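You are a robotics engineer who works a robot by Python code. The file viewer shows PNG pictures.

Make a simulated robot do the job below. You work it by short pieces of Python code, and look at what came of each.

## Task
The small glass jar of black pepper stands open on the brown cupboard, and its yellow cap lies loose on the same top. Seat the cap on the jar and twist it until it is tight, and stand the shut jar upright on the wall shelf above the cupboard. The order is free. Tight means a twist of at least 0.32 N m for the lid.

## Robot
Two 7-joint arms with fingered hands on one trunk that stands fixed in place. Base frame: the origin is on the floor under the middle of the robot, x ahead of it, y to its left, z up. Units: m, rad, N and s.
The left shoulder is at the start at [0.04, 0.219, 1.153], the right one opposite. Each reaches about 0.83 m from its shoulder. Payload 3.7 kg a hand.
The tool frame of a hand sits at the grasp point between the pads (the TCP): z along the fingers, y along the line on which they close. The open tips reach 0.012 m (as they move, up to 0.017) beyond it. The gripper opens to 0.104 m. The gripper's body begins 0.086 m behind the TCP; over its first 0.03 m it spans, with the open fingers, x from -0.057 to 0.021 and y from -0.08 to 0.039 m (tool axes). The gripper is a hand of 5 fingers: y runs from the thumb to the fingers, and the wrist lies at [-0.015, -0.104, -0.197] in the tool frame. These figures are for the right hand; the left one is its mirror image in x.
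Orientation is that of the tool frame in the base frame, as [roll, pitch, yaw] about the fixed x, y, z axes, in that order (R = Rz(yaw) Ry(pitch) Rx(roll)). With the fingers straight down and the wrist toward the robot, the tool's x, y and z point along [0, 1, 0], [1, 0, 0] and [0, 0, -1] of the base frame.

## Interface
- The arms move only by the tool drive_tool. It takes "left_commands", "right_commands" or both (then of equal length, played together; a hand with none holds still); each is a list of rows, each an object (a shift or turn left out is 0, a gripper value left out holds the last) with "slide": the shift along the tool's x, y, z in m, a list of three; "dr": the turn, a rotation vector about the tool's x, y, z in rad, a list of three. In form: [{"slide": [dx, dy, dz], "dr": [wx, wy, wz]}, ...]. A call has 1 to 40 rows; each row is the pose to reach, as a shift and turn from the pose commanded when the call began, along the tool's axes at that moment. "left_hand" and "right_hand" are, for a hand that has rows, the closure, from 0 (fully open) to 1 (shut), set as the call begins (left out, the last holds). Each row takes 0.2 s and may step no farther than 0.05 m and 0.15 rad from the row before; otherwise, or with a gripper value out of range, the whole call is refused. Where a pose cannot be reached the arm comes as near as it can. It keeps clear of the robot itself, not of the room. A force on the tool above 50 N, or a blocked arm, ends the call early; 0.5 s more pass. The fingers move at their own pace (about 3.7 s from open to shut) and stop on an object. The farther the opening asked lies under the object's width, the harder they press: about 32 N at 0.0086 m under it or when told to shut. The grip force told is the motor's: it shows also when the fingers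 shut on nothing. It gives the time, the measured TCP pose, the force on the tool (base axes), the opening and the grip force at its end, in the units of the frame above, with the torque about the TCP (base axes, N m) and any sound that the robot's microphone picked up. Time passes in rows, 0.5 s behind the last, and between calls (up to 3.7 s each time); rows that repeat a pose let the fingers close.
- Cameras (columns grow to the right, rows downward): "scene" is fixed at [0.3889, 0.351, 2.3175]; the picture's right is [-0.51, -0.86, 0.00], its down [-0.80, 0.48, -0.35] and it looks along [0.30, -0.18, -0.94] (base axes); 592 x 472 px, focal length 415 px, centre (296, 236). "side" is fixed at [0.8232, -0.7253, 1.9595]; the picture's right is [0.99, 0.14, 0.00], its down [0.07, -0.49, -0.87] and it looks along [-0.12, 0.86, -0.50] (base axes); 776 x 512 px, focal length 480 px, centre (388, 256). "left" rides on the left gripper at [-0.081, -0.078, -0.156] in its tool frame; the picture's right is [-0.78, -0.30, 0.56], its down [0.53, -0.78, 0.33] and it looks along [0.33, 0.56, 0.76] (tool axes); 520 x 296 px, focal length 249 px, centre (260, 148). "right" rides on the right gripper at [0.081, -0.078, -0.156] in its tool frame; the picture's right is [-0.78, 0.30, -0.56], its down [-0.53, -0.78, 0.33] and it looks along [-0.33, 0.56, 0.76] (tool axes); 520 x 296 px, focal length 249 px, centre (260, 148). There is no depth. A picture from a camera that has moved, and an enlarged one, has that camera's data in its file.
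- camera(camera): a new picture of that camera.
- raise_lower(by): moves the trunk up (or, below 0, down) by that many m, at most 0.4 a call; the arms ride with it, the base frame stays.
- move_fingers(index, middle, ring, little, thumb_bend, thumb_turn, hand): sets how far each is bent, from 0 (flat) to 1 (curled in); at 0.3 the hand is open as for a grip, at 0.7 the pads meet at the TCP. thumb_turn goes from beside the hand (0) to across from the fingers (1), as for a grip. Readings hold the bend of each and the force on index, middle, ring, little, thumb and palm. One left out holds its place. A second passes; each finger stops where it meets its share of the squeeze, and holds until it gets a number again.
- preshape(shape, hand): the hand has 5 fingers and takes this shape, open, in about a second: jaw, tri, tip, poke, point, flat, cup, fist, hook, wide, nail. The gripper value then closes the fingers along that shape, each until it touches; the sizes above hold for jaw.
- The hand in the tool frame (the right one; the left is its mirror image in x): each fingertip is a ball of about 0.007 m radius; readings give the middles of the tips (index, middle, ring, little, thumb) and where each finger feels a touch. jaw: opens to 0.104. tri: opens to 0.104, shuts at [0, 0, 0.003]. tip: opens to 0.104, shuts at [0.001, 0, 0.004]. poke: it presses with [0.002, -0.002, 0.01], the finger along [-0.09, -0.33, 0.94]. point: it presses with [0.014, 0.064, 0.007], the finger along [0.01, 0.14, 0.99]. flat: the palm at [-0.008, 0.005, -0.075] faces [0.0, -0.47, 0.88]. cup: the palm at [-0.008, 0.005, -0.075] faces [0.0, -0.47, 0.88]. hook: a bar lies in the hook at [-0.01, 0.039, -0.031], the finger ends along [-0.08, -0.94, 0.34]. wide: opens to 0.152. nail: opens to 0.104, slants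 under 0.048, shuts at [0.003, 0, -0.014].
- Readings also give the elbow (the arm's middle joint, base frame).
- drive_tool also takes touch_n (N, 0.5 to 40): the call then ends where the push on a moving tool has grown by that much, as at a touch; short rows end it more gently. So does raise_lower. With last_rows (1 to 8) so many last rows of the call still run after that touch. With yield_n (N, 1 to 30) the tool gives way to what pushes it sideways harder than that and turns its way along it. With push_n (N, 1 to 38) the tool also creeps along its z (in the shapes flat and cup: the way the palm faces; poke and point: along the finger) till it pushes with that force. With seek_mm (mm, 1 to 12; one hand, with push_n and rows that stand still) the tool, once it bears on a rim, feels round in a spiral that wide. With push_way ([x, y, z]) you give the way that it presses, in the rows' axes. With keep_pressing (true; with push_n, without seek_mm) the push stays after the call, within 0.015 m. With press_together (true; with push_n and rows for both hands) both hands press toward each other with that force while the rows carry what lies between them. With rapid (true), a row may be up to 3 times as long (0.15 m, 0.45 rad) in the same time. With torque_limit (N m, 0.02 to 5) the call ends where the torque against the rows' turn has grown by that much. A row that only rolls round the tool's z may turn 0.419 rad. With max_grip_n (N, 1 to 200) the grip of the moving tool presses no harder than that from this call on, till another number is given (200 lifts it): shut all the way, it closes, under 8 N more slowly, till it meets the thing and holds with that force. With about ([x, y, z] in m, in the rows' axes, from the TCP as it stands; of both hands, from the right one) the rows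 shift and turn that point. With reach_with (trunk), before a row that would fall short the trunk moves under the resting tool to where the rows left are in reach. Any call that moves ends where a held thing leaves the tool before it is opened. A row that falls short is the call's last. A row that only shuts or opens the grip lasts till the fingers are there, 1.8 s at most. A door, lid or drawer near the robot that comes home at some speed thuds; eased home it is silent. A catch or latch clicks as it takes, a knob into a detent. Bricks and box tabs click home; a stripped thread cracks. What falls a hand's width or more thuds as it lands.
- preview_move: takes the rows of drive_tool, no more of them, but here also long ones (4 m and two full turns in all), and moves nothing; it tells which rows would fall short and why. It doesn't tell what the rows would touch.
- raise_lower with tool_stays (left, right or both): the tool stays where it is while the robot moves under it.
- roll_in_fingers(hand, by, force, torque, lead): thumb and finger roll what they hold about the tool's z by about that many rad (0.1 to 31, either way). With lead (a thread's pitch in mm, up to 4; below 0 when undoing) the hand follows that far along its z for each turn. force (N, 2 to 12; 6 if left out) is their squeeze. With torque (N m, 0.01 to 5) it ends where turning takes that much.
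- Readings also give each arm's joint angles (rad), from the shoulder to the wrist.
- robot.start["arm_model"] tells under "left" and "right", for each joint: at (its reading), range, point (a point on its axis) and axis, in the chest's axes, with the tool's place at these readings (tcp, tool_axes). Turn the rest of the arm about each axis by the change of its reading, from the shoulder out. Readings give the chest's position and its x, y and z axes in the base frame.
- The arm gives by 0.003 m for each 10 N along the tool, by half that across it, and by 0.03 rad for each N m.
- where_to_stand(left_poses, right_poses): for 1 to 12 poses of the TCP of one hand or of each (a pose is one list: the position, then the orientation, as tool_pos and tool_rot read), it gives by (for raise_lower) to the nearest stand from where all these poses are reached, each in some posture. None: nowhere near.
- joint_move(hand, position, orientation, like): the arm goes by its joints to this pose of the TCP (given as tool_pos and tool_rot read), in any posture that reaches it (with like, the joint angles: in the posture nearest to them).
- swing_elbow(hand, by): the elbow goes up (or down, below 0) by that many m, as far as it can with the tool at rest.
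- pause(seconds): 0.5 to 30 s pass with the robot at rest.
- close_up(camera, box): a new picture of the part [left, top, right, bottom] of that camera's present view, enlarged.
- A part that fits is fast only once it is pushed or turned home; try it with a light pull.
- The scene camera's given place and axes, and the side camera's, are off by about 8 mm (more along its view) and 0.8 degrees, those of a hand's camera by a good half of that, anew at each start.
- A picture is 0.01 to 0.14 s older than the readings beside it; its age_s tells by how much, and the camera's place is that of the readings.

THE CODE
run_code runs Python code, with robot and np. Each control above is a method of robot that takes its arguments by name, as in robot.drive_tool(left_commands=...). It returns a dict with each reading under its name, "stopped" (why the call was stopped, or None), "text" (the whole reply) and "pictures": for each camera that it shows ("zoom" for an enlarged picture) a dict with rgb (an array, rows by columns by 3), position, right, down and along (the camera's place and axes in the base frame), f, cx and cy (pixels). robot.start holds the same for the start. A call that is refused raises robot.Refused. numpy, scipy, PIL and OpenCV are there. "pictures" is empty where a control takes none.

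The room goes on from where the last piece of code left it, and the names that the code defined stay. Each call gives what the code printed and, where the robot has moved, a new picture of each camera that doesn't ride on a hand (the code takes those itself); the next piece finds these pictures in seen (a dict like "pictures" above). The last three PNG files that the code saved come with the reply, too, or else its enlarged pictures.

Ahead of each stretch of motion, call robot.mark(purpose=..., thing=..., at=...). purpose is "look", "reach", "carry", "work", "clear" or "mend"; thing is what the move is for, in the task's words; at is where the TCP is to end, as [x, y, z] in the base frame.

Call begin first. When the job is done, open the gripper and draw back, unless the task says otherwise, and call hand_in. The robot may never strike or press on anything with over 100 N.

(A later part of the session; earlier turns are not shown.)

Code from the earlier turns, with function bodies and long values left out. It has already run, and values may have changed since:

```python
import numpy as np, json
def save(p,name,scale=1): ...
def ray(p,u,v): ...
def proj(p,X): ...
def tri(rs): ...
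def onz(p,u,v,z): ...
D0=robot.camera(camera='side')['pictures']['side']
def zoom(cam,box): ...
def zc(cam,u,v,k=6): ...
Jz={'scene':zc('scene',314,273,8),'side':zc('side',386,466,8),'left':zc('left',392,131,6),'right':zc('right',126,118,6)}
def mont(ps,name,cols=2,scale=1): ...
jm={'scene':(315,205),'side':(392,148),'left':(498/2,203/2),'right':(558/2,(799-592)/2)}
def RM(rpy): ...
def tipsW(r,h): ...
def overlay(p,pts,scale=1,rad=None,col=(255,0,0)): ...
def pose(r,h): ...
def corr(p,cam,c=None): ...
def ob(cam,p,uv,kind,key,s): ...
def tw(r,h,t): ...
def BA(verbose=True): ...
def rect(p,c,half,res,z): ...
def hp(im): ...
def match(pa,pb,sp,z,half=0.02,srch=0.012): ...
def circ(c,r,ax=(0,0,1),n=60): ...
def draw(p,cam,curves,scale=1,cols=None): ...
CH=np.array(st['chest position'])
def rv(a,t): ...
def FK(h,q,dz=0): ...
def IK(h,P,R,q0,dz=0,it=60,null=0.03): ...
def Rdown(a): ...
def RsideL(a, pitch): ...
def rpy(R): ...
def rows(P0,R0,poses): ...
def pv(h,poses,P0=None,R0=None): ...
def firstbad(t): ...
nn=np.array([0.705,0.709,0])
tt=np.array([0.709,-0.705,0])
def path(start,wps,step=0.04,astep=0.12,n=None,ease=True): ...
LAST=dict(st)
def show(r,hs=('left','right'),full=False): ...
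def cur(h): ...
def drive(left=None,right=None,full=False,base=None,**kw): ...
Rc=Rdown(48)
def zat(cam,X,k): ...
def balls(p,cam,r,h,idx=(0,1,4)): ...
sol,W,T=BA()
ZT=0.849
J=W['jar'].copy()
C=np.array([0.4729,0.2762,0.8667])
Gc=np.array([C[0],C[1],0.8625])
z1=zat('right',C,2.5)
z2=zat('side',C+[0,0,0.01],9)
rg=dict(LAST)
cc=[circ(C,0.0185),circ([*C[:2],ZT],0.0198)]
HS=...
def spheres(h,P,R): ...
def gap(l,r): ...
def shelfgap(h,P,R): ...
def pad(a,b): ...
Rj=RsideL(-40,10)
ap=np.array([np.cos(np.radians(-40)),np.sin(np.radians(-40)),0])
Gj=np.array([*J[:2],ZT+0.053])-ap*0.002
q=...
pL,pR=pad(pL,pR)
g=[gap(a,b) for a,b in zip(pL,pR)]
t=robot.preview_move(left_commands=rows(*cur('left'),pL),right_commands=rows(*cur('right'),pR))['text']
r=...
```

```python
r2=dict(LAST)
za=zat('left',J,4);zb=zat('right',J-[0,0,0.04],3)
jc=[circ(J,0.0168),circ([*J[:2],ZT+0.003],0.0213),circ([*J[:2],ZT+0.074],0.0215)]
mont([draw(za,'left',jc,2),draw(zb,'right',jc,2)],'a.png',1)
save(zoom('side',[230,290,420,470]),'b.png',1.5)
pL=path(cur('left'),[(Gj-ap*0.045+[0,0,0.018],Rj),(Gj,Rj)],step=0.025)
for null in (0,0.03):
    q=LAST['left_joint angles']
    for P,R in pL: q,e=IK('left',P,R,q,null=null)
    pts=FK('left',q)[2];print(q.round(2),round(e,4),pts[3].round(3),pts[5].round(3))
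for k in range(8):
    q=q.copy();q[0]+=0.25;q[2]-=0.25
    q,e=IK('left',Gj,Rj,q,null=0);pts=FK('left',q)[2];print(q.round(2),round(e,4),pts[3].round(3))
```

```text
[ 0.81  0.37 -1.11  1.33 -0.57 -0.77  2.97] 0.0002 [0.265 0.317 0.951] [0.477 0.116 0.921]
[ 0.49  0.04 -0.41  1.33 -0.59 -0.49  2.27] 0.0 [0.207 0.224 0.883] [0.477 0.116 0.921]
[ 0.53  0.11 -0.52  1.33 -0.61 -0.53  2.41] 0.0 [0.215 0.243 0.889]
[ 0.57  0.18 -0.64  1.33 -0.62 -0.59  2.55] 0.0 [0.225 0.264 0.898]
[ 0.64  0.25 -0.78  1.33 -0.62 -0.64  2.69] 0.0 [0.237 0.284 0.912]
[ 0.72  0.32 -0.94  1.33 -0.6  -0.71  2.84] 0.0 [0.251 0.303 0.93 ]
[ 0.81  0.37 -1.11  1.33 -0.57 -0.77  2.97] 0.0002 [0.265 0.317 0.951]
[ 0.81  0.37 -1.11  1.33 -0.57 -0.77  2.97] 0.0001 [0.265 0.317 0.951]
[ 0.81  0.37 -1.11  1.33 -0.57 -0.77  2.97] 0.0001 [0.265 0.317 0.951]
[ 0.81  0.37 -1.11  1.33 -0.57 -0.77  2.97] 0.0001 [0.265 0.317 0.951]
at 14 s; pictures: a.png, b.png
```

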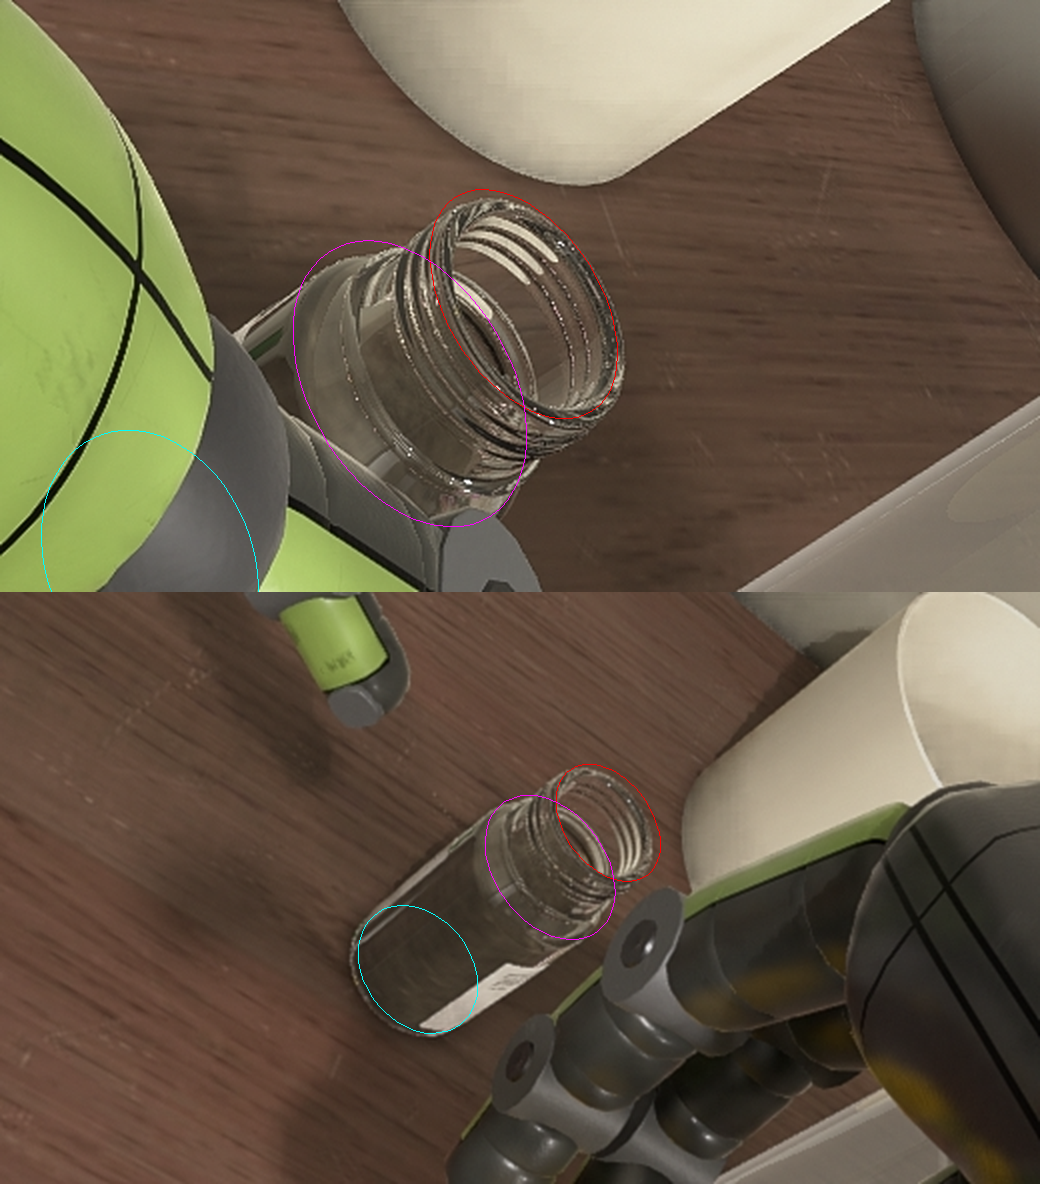

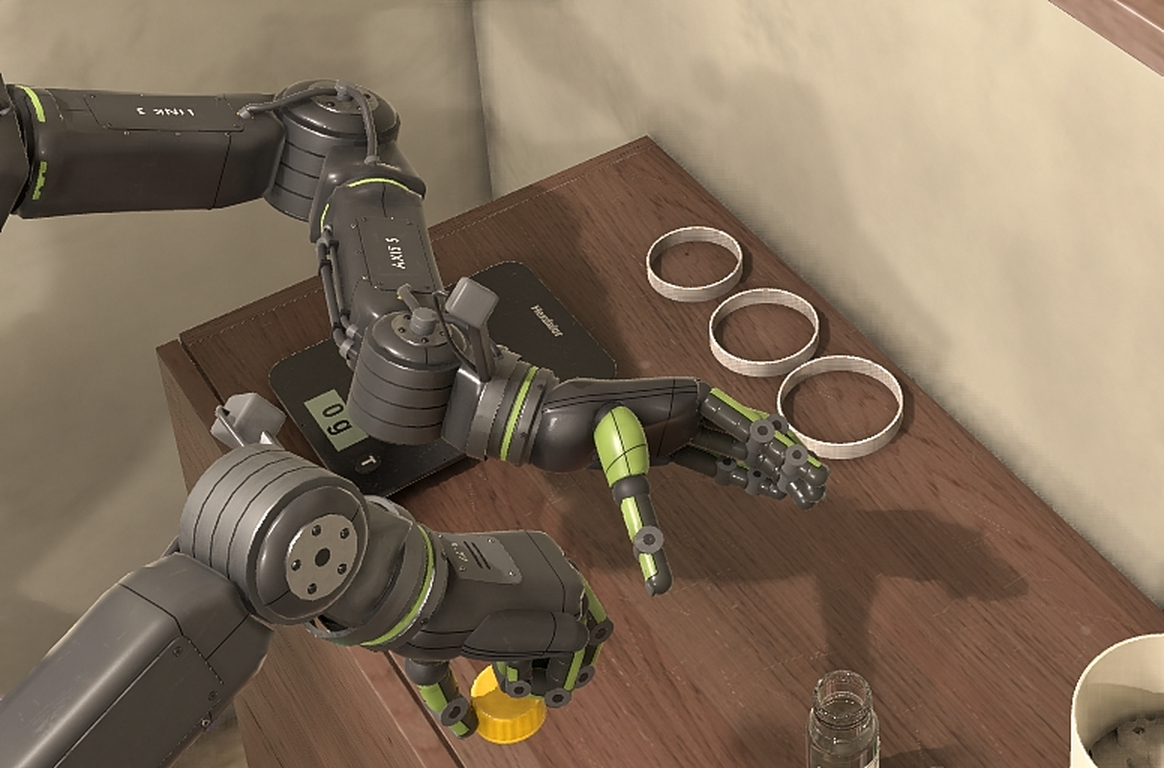

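```python
pL0=path(pose(rg,'left'),[(Gj-ap*0.09+[0,0,0.11],RsideL(-40,18))])
for null in (0,0.003,0.01,0.02,0.03):
    q=rg['left_joint angles']
    for P,R in pL0: q,e=IK('left',P,R,q,null=null)
    print(null,q.round(2))
print('real',LAST['left_joint angles'])
def boxd(X,lo,hi):
    q=np.stack([X@nn,X@tt,X[:,2]],1);return np.linalg.norm(np.maximum(np.maximum(np.array(lo)-q,q-np.array(hi)),0),axis=1)
for uv in [(333,376),(272,407),(252,378),(310,352),(226,371),(341,322)]:
    X=onz(corr(D0,'side'),*uv,ZT+0.01);print(uv,round(X@nn,3),round(X@tt,3))
def armclear(q,dz=0):
    pts=FK('left',q,dz)[2];X=np.linspace(pts[3],pts[5],15)
    return min(boxd(X,[0.345,-0.25,0],[0.8,0.9,ZT]).min(),boxd(X,[0.40,-0.14,0],[0.63,0.05,ZT+0.02]).min())
for hd in (-40,-30,-20,-10):
  for pit in (10,14):
    R_=RsideL(hd,pit);a_=np.array([np.cos(np.radians(hd)),np.sin(np.radians(hd)),0])
    p_=path(cur('left'),[(Gj-a_*0.045+[0,0,0.018],R_),(Gj,R_)],step=0.025)
    for null in (0,0.005,0.03):
        q=LAST['left_joint angles']
        for P,R in p_: q,e=IK('left',P,R,q,null=null)
        print(hd,pit,null,q.round(2),FK('left',q)[2][3].round(3),'clear',round(armclear(q),3),'gap',round(min(gap(a,cur('right')) for a in p_),3))
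```

```text
0 [ 1.02  0.73 -1.19  1.91 -0.03 -1.1   2.67]
0.003 [ 1.03  0.73 -1.19  1.91 -0.03 -1.1   2.68]
0.01 [ 1.01  0.73 -1.18  1.91 -0.03 -1.1   2.66]
0.02 [ 0.96  0.71 -1.1   1.91 -0.04 -1.1   2.61]
0.03 [ 0.89  0.68 -1.01  1.91 -0.05 -1.1   2.53]
real [1.03, 0.735, -1.19, 1.923, -0.021, -1.115, 2.667]
(333, 376) 0.619 0.048
(272, 407) 0.404 0.052
(252, 378) 0.404 -0.102
(310, 352) 0.617 -0.102
(226, 371) 0.349 -0.184
(341, 322) 0.794 -0.184
-40 10 0 [ 0.81  0.37 -1.11  1.33 -0.57 -0.77  2.97] [0.265 0.317 0.951] clear 0.072 gap 0.066
-40 10 0.005 [ 0.73  0.33 -0.97  1.33 -0.59 -0.72  2.86] [0.253 0.305 0.933] clear 0.061 gap 0.066
-40 10 0.03 [ 0.49  0.04 -0.41  1.33 -0.59 -0.49  2.27] [0.207 0.224 0.883] clear 0.045 gap 0.066
-40 14 0 [ 0.9   0.4  -1.23  1.36 -0.42 -0.83  2.94] [0.279 0.327 0.973] clear 0.086 gap 0.06
-40 14 0.005 [ 0.78  0.35 -1.02  1.36 -0.46 -0.77  2.76] [0.261 0.312 0.944] clear 0.073 gap 0.06
-40 14 0.03 [ 0.54  0.1  -0.5   1.36 -0.49 -0.6   2.24] [0.217 0.241 0.89 ] clear 0.046 gap 0.06
-30 10 0 [ 0.8   0.27 -1.09  1.3  -0.61 -0.98  2.97] [0.269 0.287 0.943] clear 0.07 gap 0.046
-30 10 0.005 [ 0.76  0.25 -1.02  1.3  -0.65 -0.95  2.92] [0.262 0.281 0.933] clear 0.064 gap 0.046
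-30 10 0.03 [ 0.5  -0.03 -0.45  1.3  -0.88 -0.67  2.52] [0.209 0.201 0.884] clear 0.053 gap 0.046
-30 14 0 [ 0.91  0.32 -1.25  1.32 -0.44 -1.06  2.97] [0.287 0.3   0.969] clear 0.086 gap 0.036
-30 14 0.005 [ 0.79  0.27 -1.05  1.32 -0.54 -1.    2.83] [0.268 0.286 0.942] clear 0.072 gap 0.036
-30 14 0.03 [ 0.54  0.01 -0.52  1.32 -0.75 -0.77  2.44] [0.219 0.214 0.89 ] clear 0.055 gap 0.036
-20 10 0 [ 0.78  0.15 -1.05  1.21 -0.69 -1.16  2.97] [0.271 0.249 0.936] clear 0.072 gap 0.023
-20 10 0.005 [ 0.78  0.15 -1.04  1.21 -0.7  -1.15  2.97] [0.27  0.249 0.935] clear 0.072 gap 0.023
-20 10 0.03 [ 0.56 -0.07 -0.55  1.21 -1.03 -0.9   2.72] [0.222 0.187 0.895] clear 0.062 gap 0.023
-20 14 0 [ 0.89  0.2  -1.2   1.24 -0.5  -1.24  2.97] [0.29  0.263 0.961] clear 0.086 gap 0.012
-20 14 0.005 [ 0.81  0.16 -1.07  1.24 -0.59 -1.19  2.89] [0.277 0.253 0.943] clear 0.078 gap 0.012
-20 14 0.03 [ 0.59 -0.05 -0.58  1.24 -0.91 -0.96  2.61] [0.229 0.192 0.899] clear 0.067 gap 0.012
-10 10 0 [ 0.76 -0.01 -0.93  1.07 -0.83 -1.27  2.97] [0.269 0.201 0.933] clear 0.073 gap 0.004
-10 10 0.005 [ 0.76 -0.01 -0.93  1.07 -0.83 -1.27  2.97] [0.269 0.2   0.933] clear 0.073 gap 0.004
-10 10 0.03 [ 0.64 -0.14 -0.62  1.07 -1.1  -1.11  2.85] [0.24  0.165 0.912] clear 0.072 gap 0.004
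-10 14 0 [ 0.87  0.05 -1.11  1.1  -0.6  -1.37  2.97] [0.289 0.218 0.955] clear 0.086 gap -0.008
-10 14 0.005 [ 0.85  0.04 -1.07  1.1  -0.64 -1.36  2.95] [0.285 0.215 0.95 ] clear 0.086 gap -0.008
-10 14 0.03 [ 0.66 -0.13 -0.63  1.1  -1.01 -1.15  2.75] [0.244 0.167 0.915] clear 0.081 gap -0.008
at 14 s; pictures: none, as the robot has not moved
```

```python
X,e=tri([ray(corr(za,'left'),529/2,312/2),ray(corr(zb,'right'),602/2,(826-592)/2),ray(corr(Jz['side'],'side'),*jm['side']),ray(corr(Jz['scene'],'scene'),*jm['scene'])]);print(X,e)
J=X.copy()
Rj=RsideL(-38,12);ap=np.array([np.cos(np.radians(-38)),np.sin(np.radians(-38)),0])
Gj=np.array([*J[:2],ZT+0.0535])+ap*0.001
pL=path(cur('left'),[(Gj-ap*0.045+[0,0,0.022],Rj),(Gj,Rj)],step=0.02)
t=pv('left',pL,*cur('left'));print(len(pL),t)
if 'every row' in t:
    robot.mark(purpose='reach',thing='jar of black pepper',at=Gj.tolist())
    r=drive(left=pL,left_hand=0.25,full=True)
    za=zat('left',J-[0,0,0.04],2);zb=zat('right',J-[0,0,0.04],2);zs=zat('side',J-[0.03,0,0.04],5)
    jc=[circ(J,0.0168),circ([*J[:2],ZT+0.003],0.0213),circ([*J[:2],ZT+0.074],0.0215)]
    mont([draw(za,'left',jc,2),draw(zb,'right',jc,2)],'a.png',1);save(draw(zs,'side',jc,1.5),'b.png')
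```

```text
[0.69621076 0.06742406 0.94804068] [0.0011370035426705343, 0.0012763986688582897, 0.0011272425059699975, 0.0004197825443927673]
10 every row is in reach
t 15.7 stopped: stopped in row 8 (left hand): the arm was blocked (forearm on something outside); the commanded pose is now the measured one
  * right_touch [[0.007, 0.0178, 0.0035], [-0.0068, 0.0177, 0.0044], None, None, [0.0011, -0.0202, 0.0029]]
  * left joints allow a turn about the tool's z of [0.873, -3.665]
  * the left forearm leant on something, up to 36 N 
  * hardest press of base, trunk or arm so far 31 N
  * stops so far 1
  * stopped in row 8 (left hand) the arm was blocked (forearm on something outside); the commanded pose is now the measured one
   left tool_pos [0.6571, 0.0989, 0.934]
   left tool_rot [3.094, 1.348, 2.425]
   left wrist_force [-0.6, 0.2, 0.3]
   left torque [-0.03, 0.01, -0.01]
   left grip_width 0.079
   left finger_force 0.1
   left finger forces [0.0, 0.1, 0.1, 0.0, 0.0, 0.0]
   left fingertips [[-0.0059, 0.0462, 0.0044], [0.0109, 0.0461, 0.0037], [0.0271, 0.0464, -0.0001], [0.0435, 0.0485, -0.0144], [-0.0001, -0.0471, 0.0024]]
   left bend [0.4, 0.4, 0.4, 0.4, 0.4, 0.99]
   left joint angles [0.667, 0.459, -0.904, 1.628, -0.428, -0.876, 2.655]
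   left elbow [0.2273, 0.3445, 0.9308]
   right tool_pos [0.536, -0.0438, 1.0495]
   right tool_rot [-3.139, -0.004, 2.31]
   right wrist_force [-0.2, -0.4, -0.1]
   right torque [0.0, -0.01, -0.03]
   right grip_width 0.0311
   right finger_force 16.1
   right finger forces [7.3, 8.6, 0.0, 0.1, 15.1, 0.0]
   right fingertips [[0.0089, 0.0215, 0.004], [-0.0079, 0.0218, 0.0035], [-0.0251, -0.0039, -0.0662], [-0.0367, -0.0061, -0.0709], [0.0015, -0.0251, 0.0029]]
   right bend [0.59, 0.59, 1.0, 1.0, 0.56, 1.0]
   right joint angles [1.656, 0.543, -1.384, 1.625, -1.71, 1.194, -2.765]
   right elbow [0.3213, -0.3638, 1.1823]
  chest [0.0015, -0.003, 1.1532]
at 16 s; hardest press of base, trunk or arm so far: 31 N; pictures: scene, side, a.png, b.png
```

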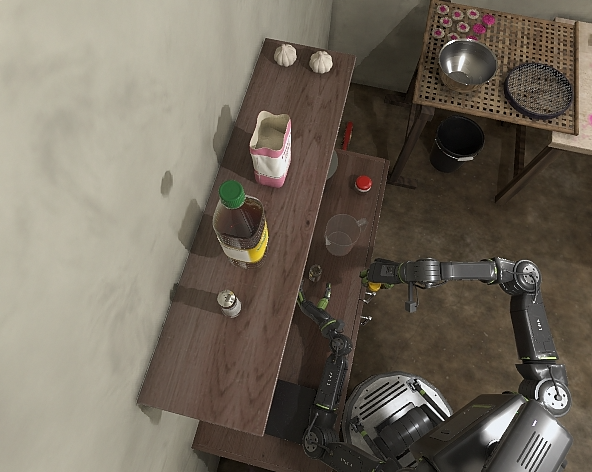

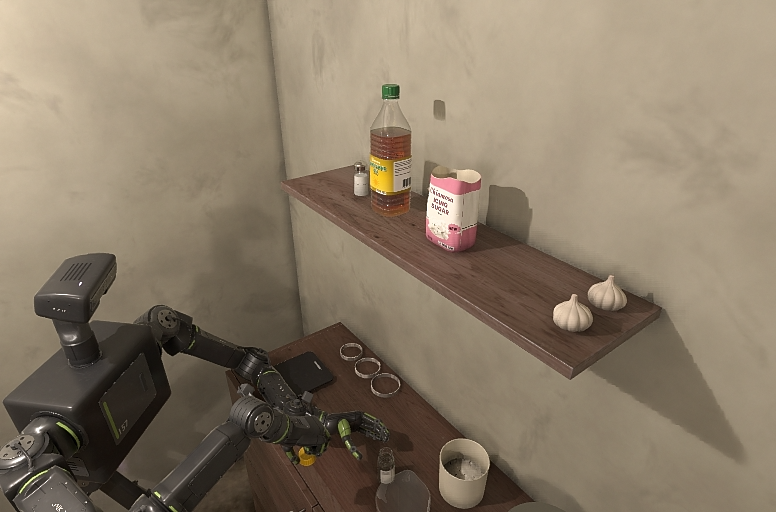

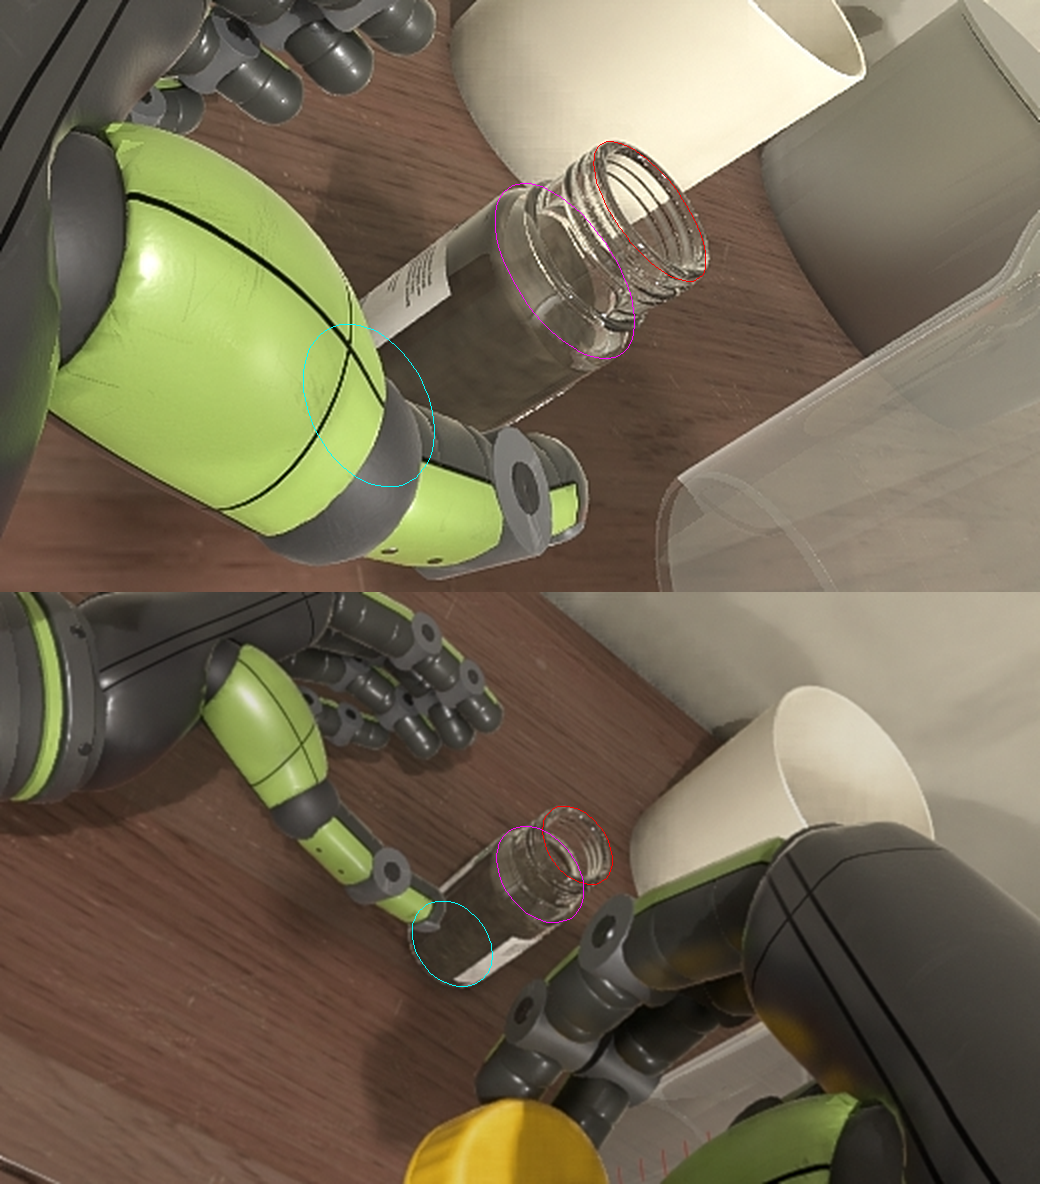

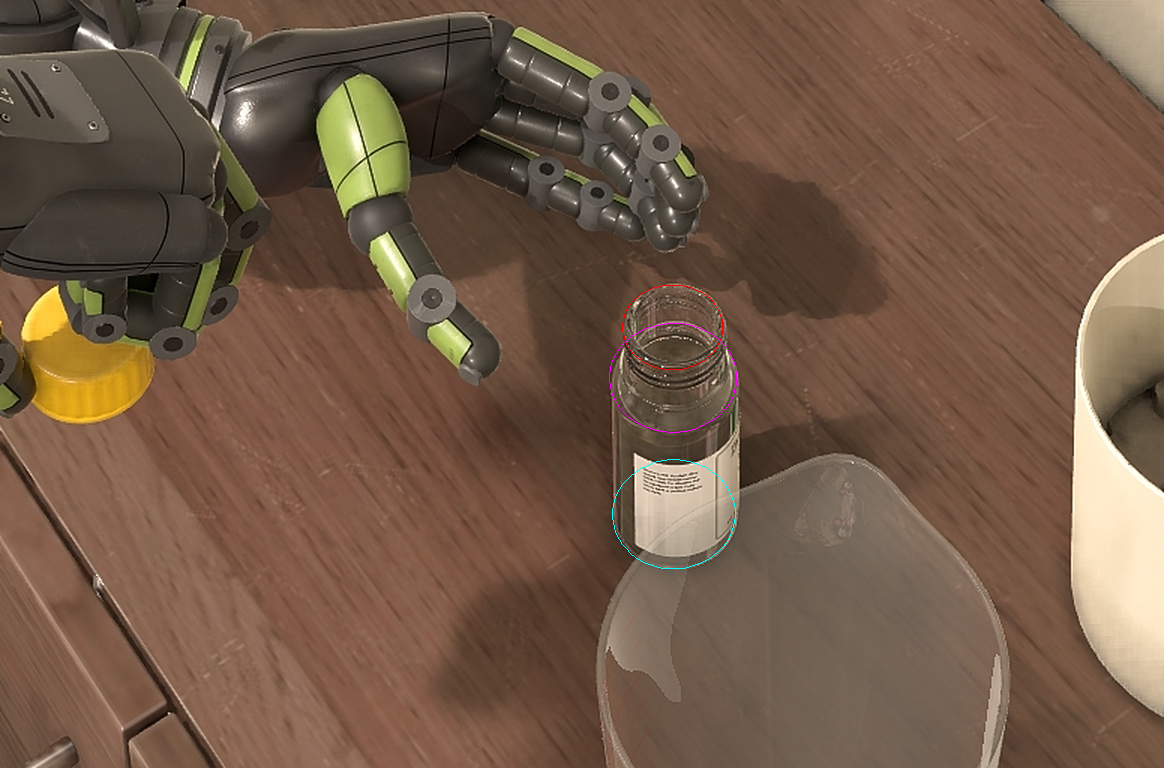

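```python
E=np.array(LAST['left_elbow'])
a=zat('side',E+[0.06,-0.03,-0.04],5);b=zat('scene',E+[0.06,-0.03,-0.04],4)
save(a,'a.png',1.5);save(b,'b.png',1.5)
q0=LAST['left_joint angles'];print(armclear(q0),FK('left',q0)[2][[3,5]],FK('left',q0)[3][[3,5]])
for dz in (0.06,0.08):
  for pit in (12,15):
    R_=RsideL(-38,pit)
    for null in (0,0.005,0.03):
        q=q0
        for d in np.linspace(0,dz,5): q,e=IK('left',*cur('left'),q,dz=d,null=null)
        c1=armclear(q,dz);cl=[]
        for P,R in path(cur('left'),[(Gj,R_)],step=0.015): q,e=IK('left',P,R,q,dz=dz,null=null);cl.append(armclear(q,dz))
        print(dz,pit,null,q.round(2),FK('left',q,dz)[2][3].round(3),FK('left',q,dz)[2][5].round(3),round(c1,3),round(min(cl),3))
```

```text
0.06288574964425453 [[0.23040249 0.34561512 0.93188575]
 [0.43798144 0.14024042 0.9615196 ]] [[-0.44792598 -0.55449743 -0.7013549 ]
 [-0.16112621 -0.33767449 -0.92737185]]
0.06 12 0 [ 0.66  0.22 -0.9   1.15 -0.79 -0.65  2.95] [0.242 0.273 0.973] [0.478 0.105 0.929] 0.099 0.08
0.06 12 0.005 [ 0.55  0.11 -0.63  1.15 -0.87 -0.53  2.75] [0.22  0.242 0.952] [0.478 0.105 0.929] 0.093 0.08
0.06 12 0.03 [ 0.44 -0.17 -0.14  1.15 -0.84 -0.28  2.2 ] [0.191 0.164 0.939] [0.478 0.105 0.929] 0.087 0.08
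0.06 15 0 [ 0.68  0.24 -0.93  1.17 -0.68 -0.68  2.85] [0.246 0.278 0.978] [0.479 0.104 0.939] 0.099 0.09
0.06 15 0.005 [ 0.57  0.14 -0.68  1.17 -0.74 -0.58  2.65] [0.225 0.25  0.956] [0.479 0.104 0.939] 0.093 0.089
0.06 15 0.03 [ 0.45 -0.11 -0.23  1.17 -0.74 -0.38  2.17] [0.196 0.179 0.939] [0.479 0.104 0.939] 0.087 0.087
0.08 12 0 [ 0.6   0.15 -0.79  1.07 -0.93 -0.56  2.97] [0.231 0.254 0.981] [0.478 0.105 0.929] 0.107 0.08
0.08 12 0.005 [ 0.54  0.08 -0.6   1.07 -0.99 -0.48  2.85] [0.217 0.233 0.969] [0.478 0.105 0.929] 0.102 0.08
0.08 12 0.03 [ 0.44 -0.23 -0.01  1.07 -0.97 -0.17  2.22] [0.189 0.145 0.962] [0.478 0.105 0.929] 0.1 0.08
0.08 15 0 [ 0.66  0.21 -0.92  1.1  -0.76 -0.64  2.92] [0.243 0.269 0.993] [0.479 0.104 0.939] 0.107 0.09
0.08 15 0.005 [ 0.56  0.1  -0.65  1.1  -0.84 -0.53  2.72] [0.222 0.24  0.973] [0.479 0.104 0.939] 0.102 0.09
0.08 15 0.03 [ 0.45 -0.16 -0.15  1.1  -0.85 -0.29  2.2 ] [0.193 0.165 0.96 ] [0.479 0.104 0.939] 0.1 0.09
at 16 s; hardest press of base, trunk or arm so far: 31 N; pictures: a.png, b.png
```

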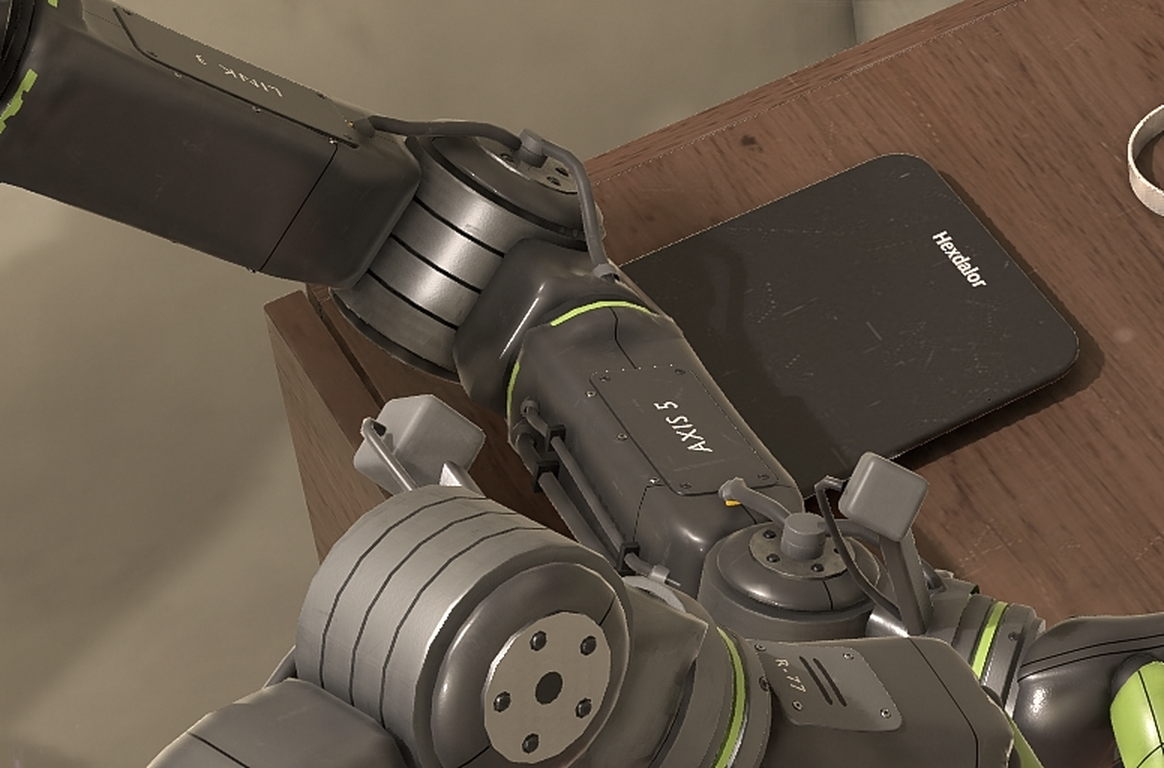

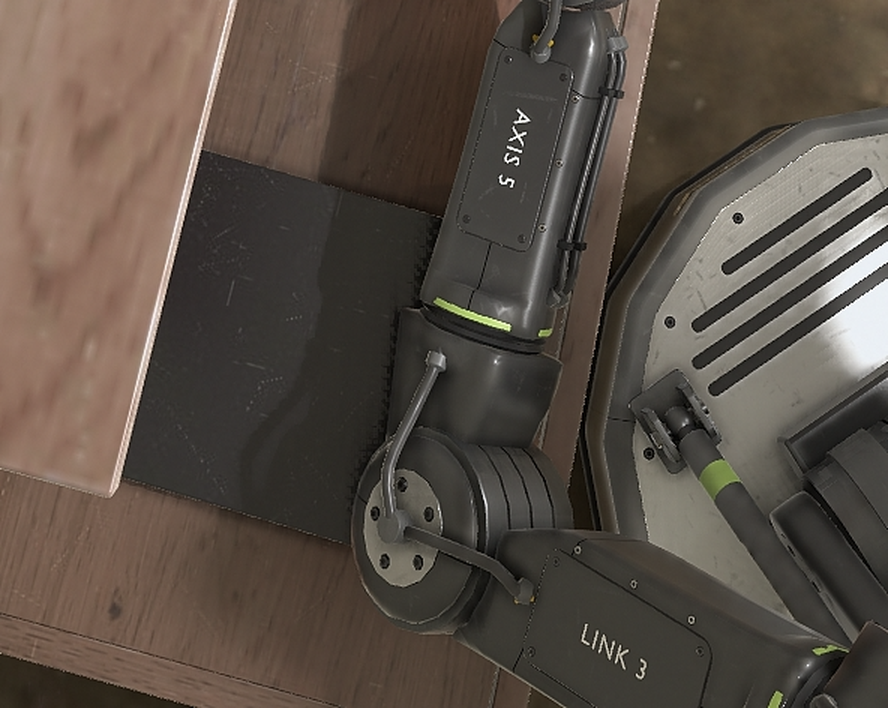

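```python
robot.mark(purpose='mend',thing='left elbow off the scale, on the way to the jar',at=cur('left')[0].tolist())
r=robot.swing_elbow(hand='left',by=0.03);show(r,('left',),True)
r=robot.raise_lower(by=0.078,tool_stays='both');show(r,full=True)
DZ=LAST['chest position'][2]-CH[2];print(DZ,armclear(LAST['left_joint angles'],DZ))
save(zoom('side',[230,330,360,420]),'a.png',1.5);save(zat('scene',E+[0.06,-0.03,-0.04],4),'b.png',1.5)
```

```text
t 16.6 stopped: None
  * right_touch [[0.0063, 0.0169, 0.0043], [-0.0063, 0.0181, 0.0042], None, None, [0.0009, -0.02, 0.0028]]
  * the left forearm leant on something, up to 12 N 
  * hardest press of base, trunk or arm so far 31 N
  * stops so far 1
   left tool_pos [0.6564, 0.1025, 0.9337]
   left tool_rot [3.102, 1.348, 2.435]
   left wrist_force [0.7, -0.5, 0.6]
   left torque [-0.02, 0.0, 0.0]
   left grip_width 0.079
   left finger_force 0.0
   left finger forces [0.0, 0.0, 0.1, 0.1, 0.0, 0.1]
   left fingertips [[-0.0059, 0.0462, 0.0044], [0.0109, 0.0461, 0.0037], [0.0271, 0.0464, -0.0001], [0.0435, 0.0485, -0.0144], [-0.0001, -0.0471, 0.0024]]
   left bend [0.4, 0.4, 0.4, 0.4, 0.4, 0.99]
   left joint angles [0.77, 0.524, -1.066, 1.635, -0.41, -0.929, 2.793]
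   left elbow [0.2443, 0.3619, 0.9587]
  chest [0.0034, -0.0004, 1.1533]
t 18.5 stopped: None
  * right_touch [[0.0066, 0.0185, 0.0035], [-0.0066, 0.0171, 0.0039], None, None, [0.0023, -0.0196, 0.0027]]
  * hardest press of base, trunk or arm so far 31 N
  * stops so far 1
   left tool_pos [0.6572, 0.1018, 0.9323]
   left tool_rot [3.102, 1.348, 2.435]
   left wrist_force [0.2, -0.1, 0.1]
   left torque [0.02, -0.02, -0.01]
   left grip_width 0.079
   left finger_force 0.0
   left finger forces [0.1, 0.0, 0.0, 0.1, 0.1, 0.0]
   left fingertips [[-0.0059, 0.0462, 0.0044], [0.0109, 0.0461, 0.0037], [0.0271, 0.0464, -0.0001], [0.0435, 0.0485, -0.0144], [-0.0001, -0.0471, 0.0024]]
   left bend [0.4, 0.4, 0.4, 0.4, 0.4, 0.99]
   left joint angles [0.672, 0.459, -1.091, 1.44, -0.644, -0.812, 2.993]
   left elbow [0.2296, 0.3424, 1.0055]
   right tool_pos [0.5365, -0.0398, 1.0499]
   right tool_rot [-3.138, -0.002, 2.309]
   right wrist_force [0.8, 0.1, -0.4]
   right torque [-0.02, -0.02, 0.04]
   right grip_width 0.0313
   right finger_force 15.6
   right finger forces [7.3, 9.5, 0.1, 0.1, 15.7, 0.0]
   right fingertips [[0.0089, 0.0215, 0.004], [-0.0073, 0.0213, 0.0033], [-0.0251, -0.0039, -0.0662], [-0.0367, -0.0061, -0.0709], [0.0015, -0.0251, 0.0029]]
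   right bend [0.59, 0.59, 1.0, 1.0, 0.56, 1.0]
   right joint angles [1.529, 0.569, -1.457, 1.679, -1.845, 1.068, -2.721]
   right elbow [0.3197, -0.3735, 1.2211]
  chest [0.0038, 0.0005, 1.2314]
0.07889999999999997 0.11343932622978492
at 18 s; hardest press of base, trunk or arm so far: 31 N; pictures: scene, side, a.png, b.png
```

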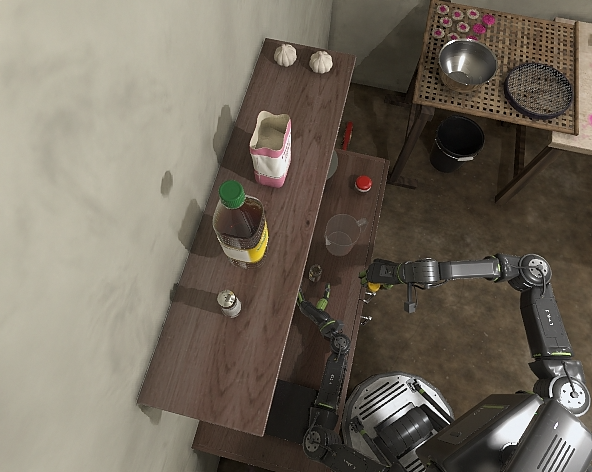

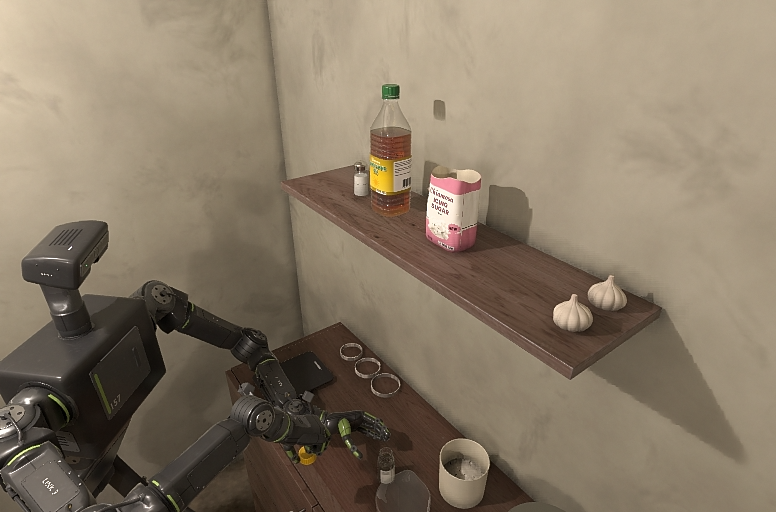

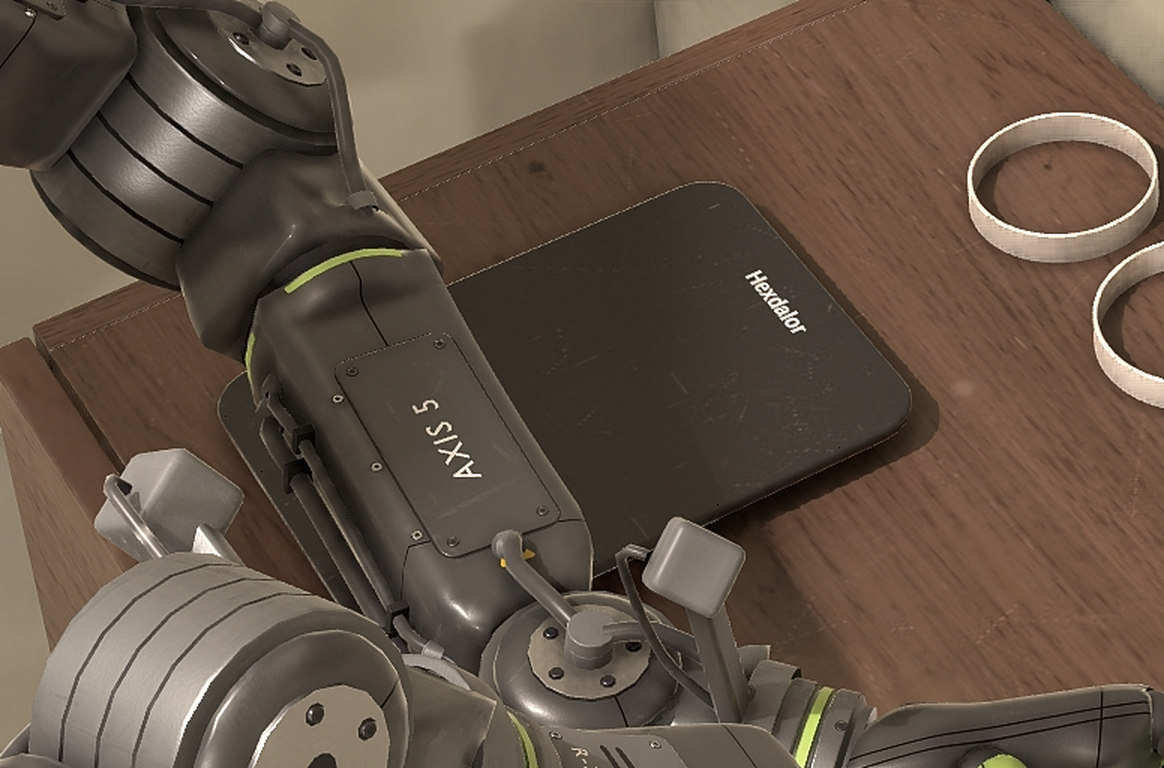

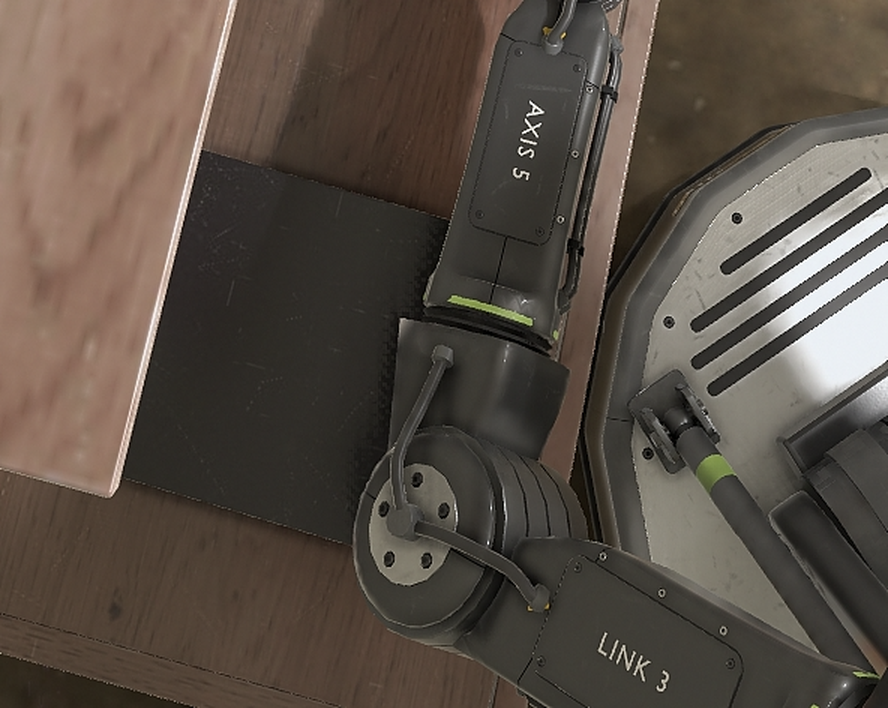

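```python
Rj=RsideL(-38,13.5)
pL=path(cur('left'),[(Gj,Rj)],n=7)
for null in (0,0.03):
    q=LAST['left_joint angles'];cl=[]
    for P,R in pL: q,e=IK('left',P,R,q,dz=DZ,null=null);cl.append(armclear(q,DZ))
    print(np.round(cl,3),FK('left',q,DZ)[2][3])
t=pv('left',pL,*cur('left'));print(t)
if 'every row' in t:
    robot.mark(purpose='reach',thing='jar of black pepper',at=Gj.tolist())
    r=drive(left=pL,full=True)
    za=zat('left',J-[0,0,0.04],2);zb=zat('right',J-[0,0,0.04],2);zs=zat('side',J-[0.03,0,0.04],5)
    mont([draw(za,'left',jc,2),draw(zb,'right',jc,2)],'a.png',1);save(draw(zs,'side',jc,1.5),'b.png')
    r3=dict(LAST)
```

```text
[0.109 0.106 0.101 0.096 0.09  0.087 0.085] [0.2408116  0.26724787 0.99003263]
[0.105 0.098 0.096 0.096 0.09  0.087 0.085] [0.19753567 0.1854072  0.95778606]
every row is in reach
t 20.8 stopped: None
  * right_touch [[0.007, 0.0181, 0.004], [-0.0063, 0.0174, 0.0039], None, None, [0.0027, -0.0199, 0.0029]]
  * left joints allow a turn about the tool's z of [0.175, -2.618]
  * hardest press of base, trunk or arm so far 31 N
  * stops so far 1
   left tool_pos [0.6977, 0.0672, 0.9034]
   left tool_rot [3.14, 1.34, 2.48]
   left wrist_force [-0.1, -0.1, 0.4]
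   left torque [0.03, 0.01, -0.01]
   left grip_width 0.079
   left finger_force 0.0
   left finger forces [0.0, 0.0, 0.0, 0.1, 0.0, 0.0]
   left fingertips [[-0.0059, 0.0462, 0.0044], [0.0109, 0.0461, 0.0037], [0.0271, 0.0464, -0.0001], [0.0435, 0.0485, -0.0144], [-0.0001, -0.0471, 0.0024]]
   left bend [0.4, 0.4, 0.4, 0.4, 0.4, 0.99]
   left joint angles [0.644, 0.208, -0.895, 1.119, -0.817, -0.637, 2.964]
   left elbow [0.2352, 0.269, 0.9865]
   right tool_pos [0.5352, -0.04, 1.0518]
   right tool_rot [-3.138, -0.002, 2.309]
   right wrist_force [0.5, 0.2, -0.3]
   right torque [-0.01, 0.02, 0.02]
   right grip_width 0.0313
   right finger_force 15.9
   right finger forces [7.3, 9.5, 0.0, 0.1, 15.6, 0.1]
   right fingertips [[0.0089, 0.0215, 0.004], [-0.0073, 0.0213, 0.0033], [-0.0251, -0.0039, -0.0662], [-0.0367, -0.0061, -0.0709], [0.0015, -0.0251, 0.0029]]
   right bend [0.59, 0.59, 1.0, 1.0, 0.56, 1.0]
   right joint angles [1.532, 0.569, -1.456, 1.679, -1.843, 1.07, -2.721]
   right elbow [0.3197, -0.3735, 1.2211]
  chest [0.0039, 0.0001, 1.231]
at 21 s; hardest press of base, trunk or arm so far: 31 N; pictures: scene, side, a.png, b.png
```

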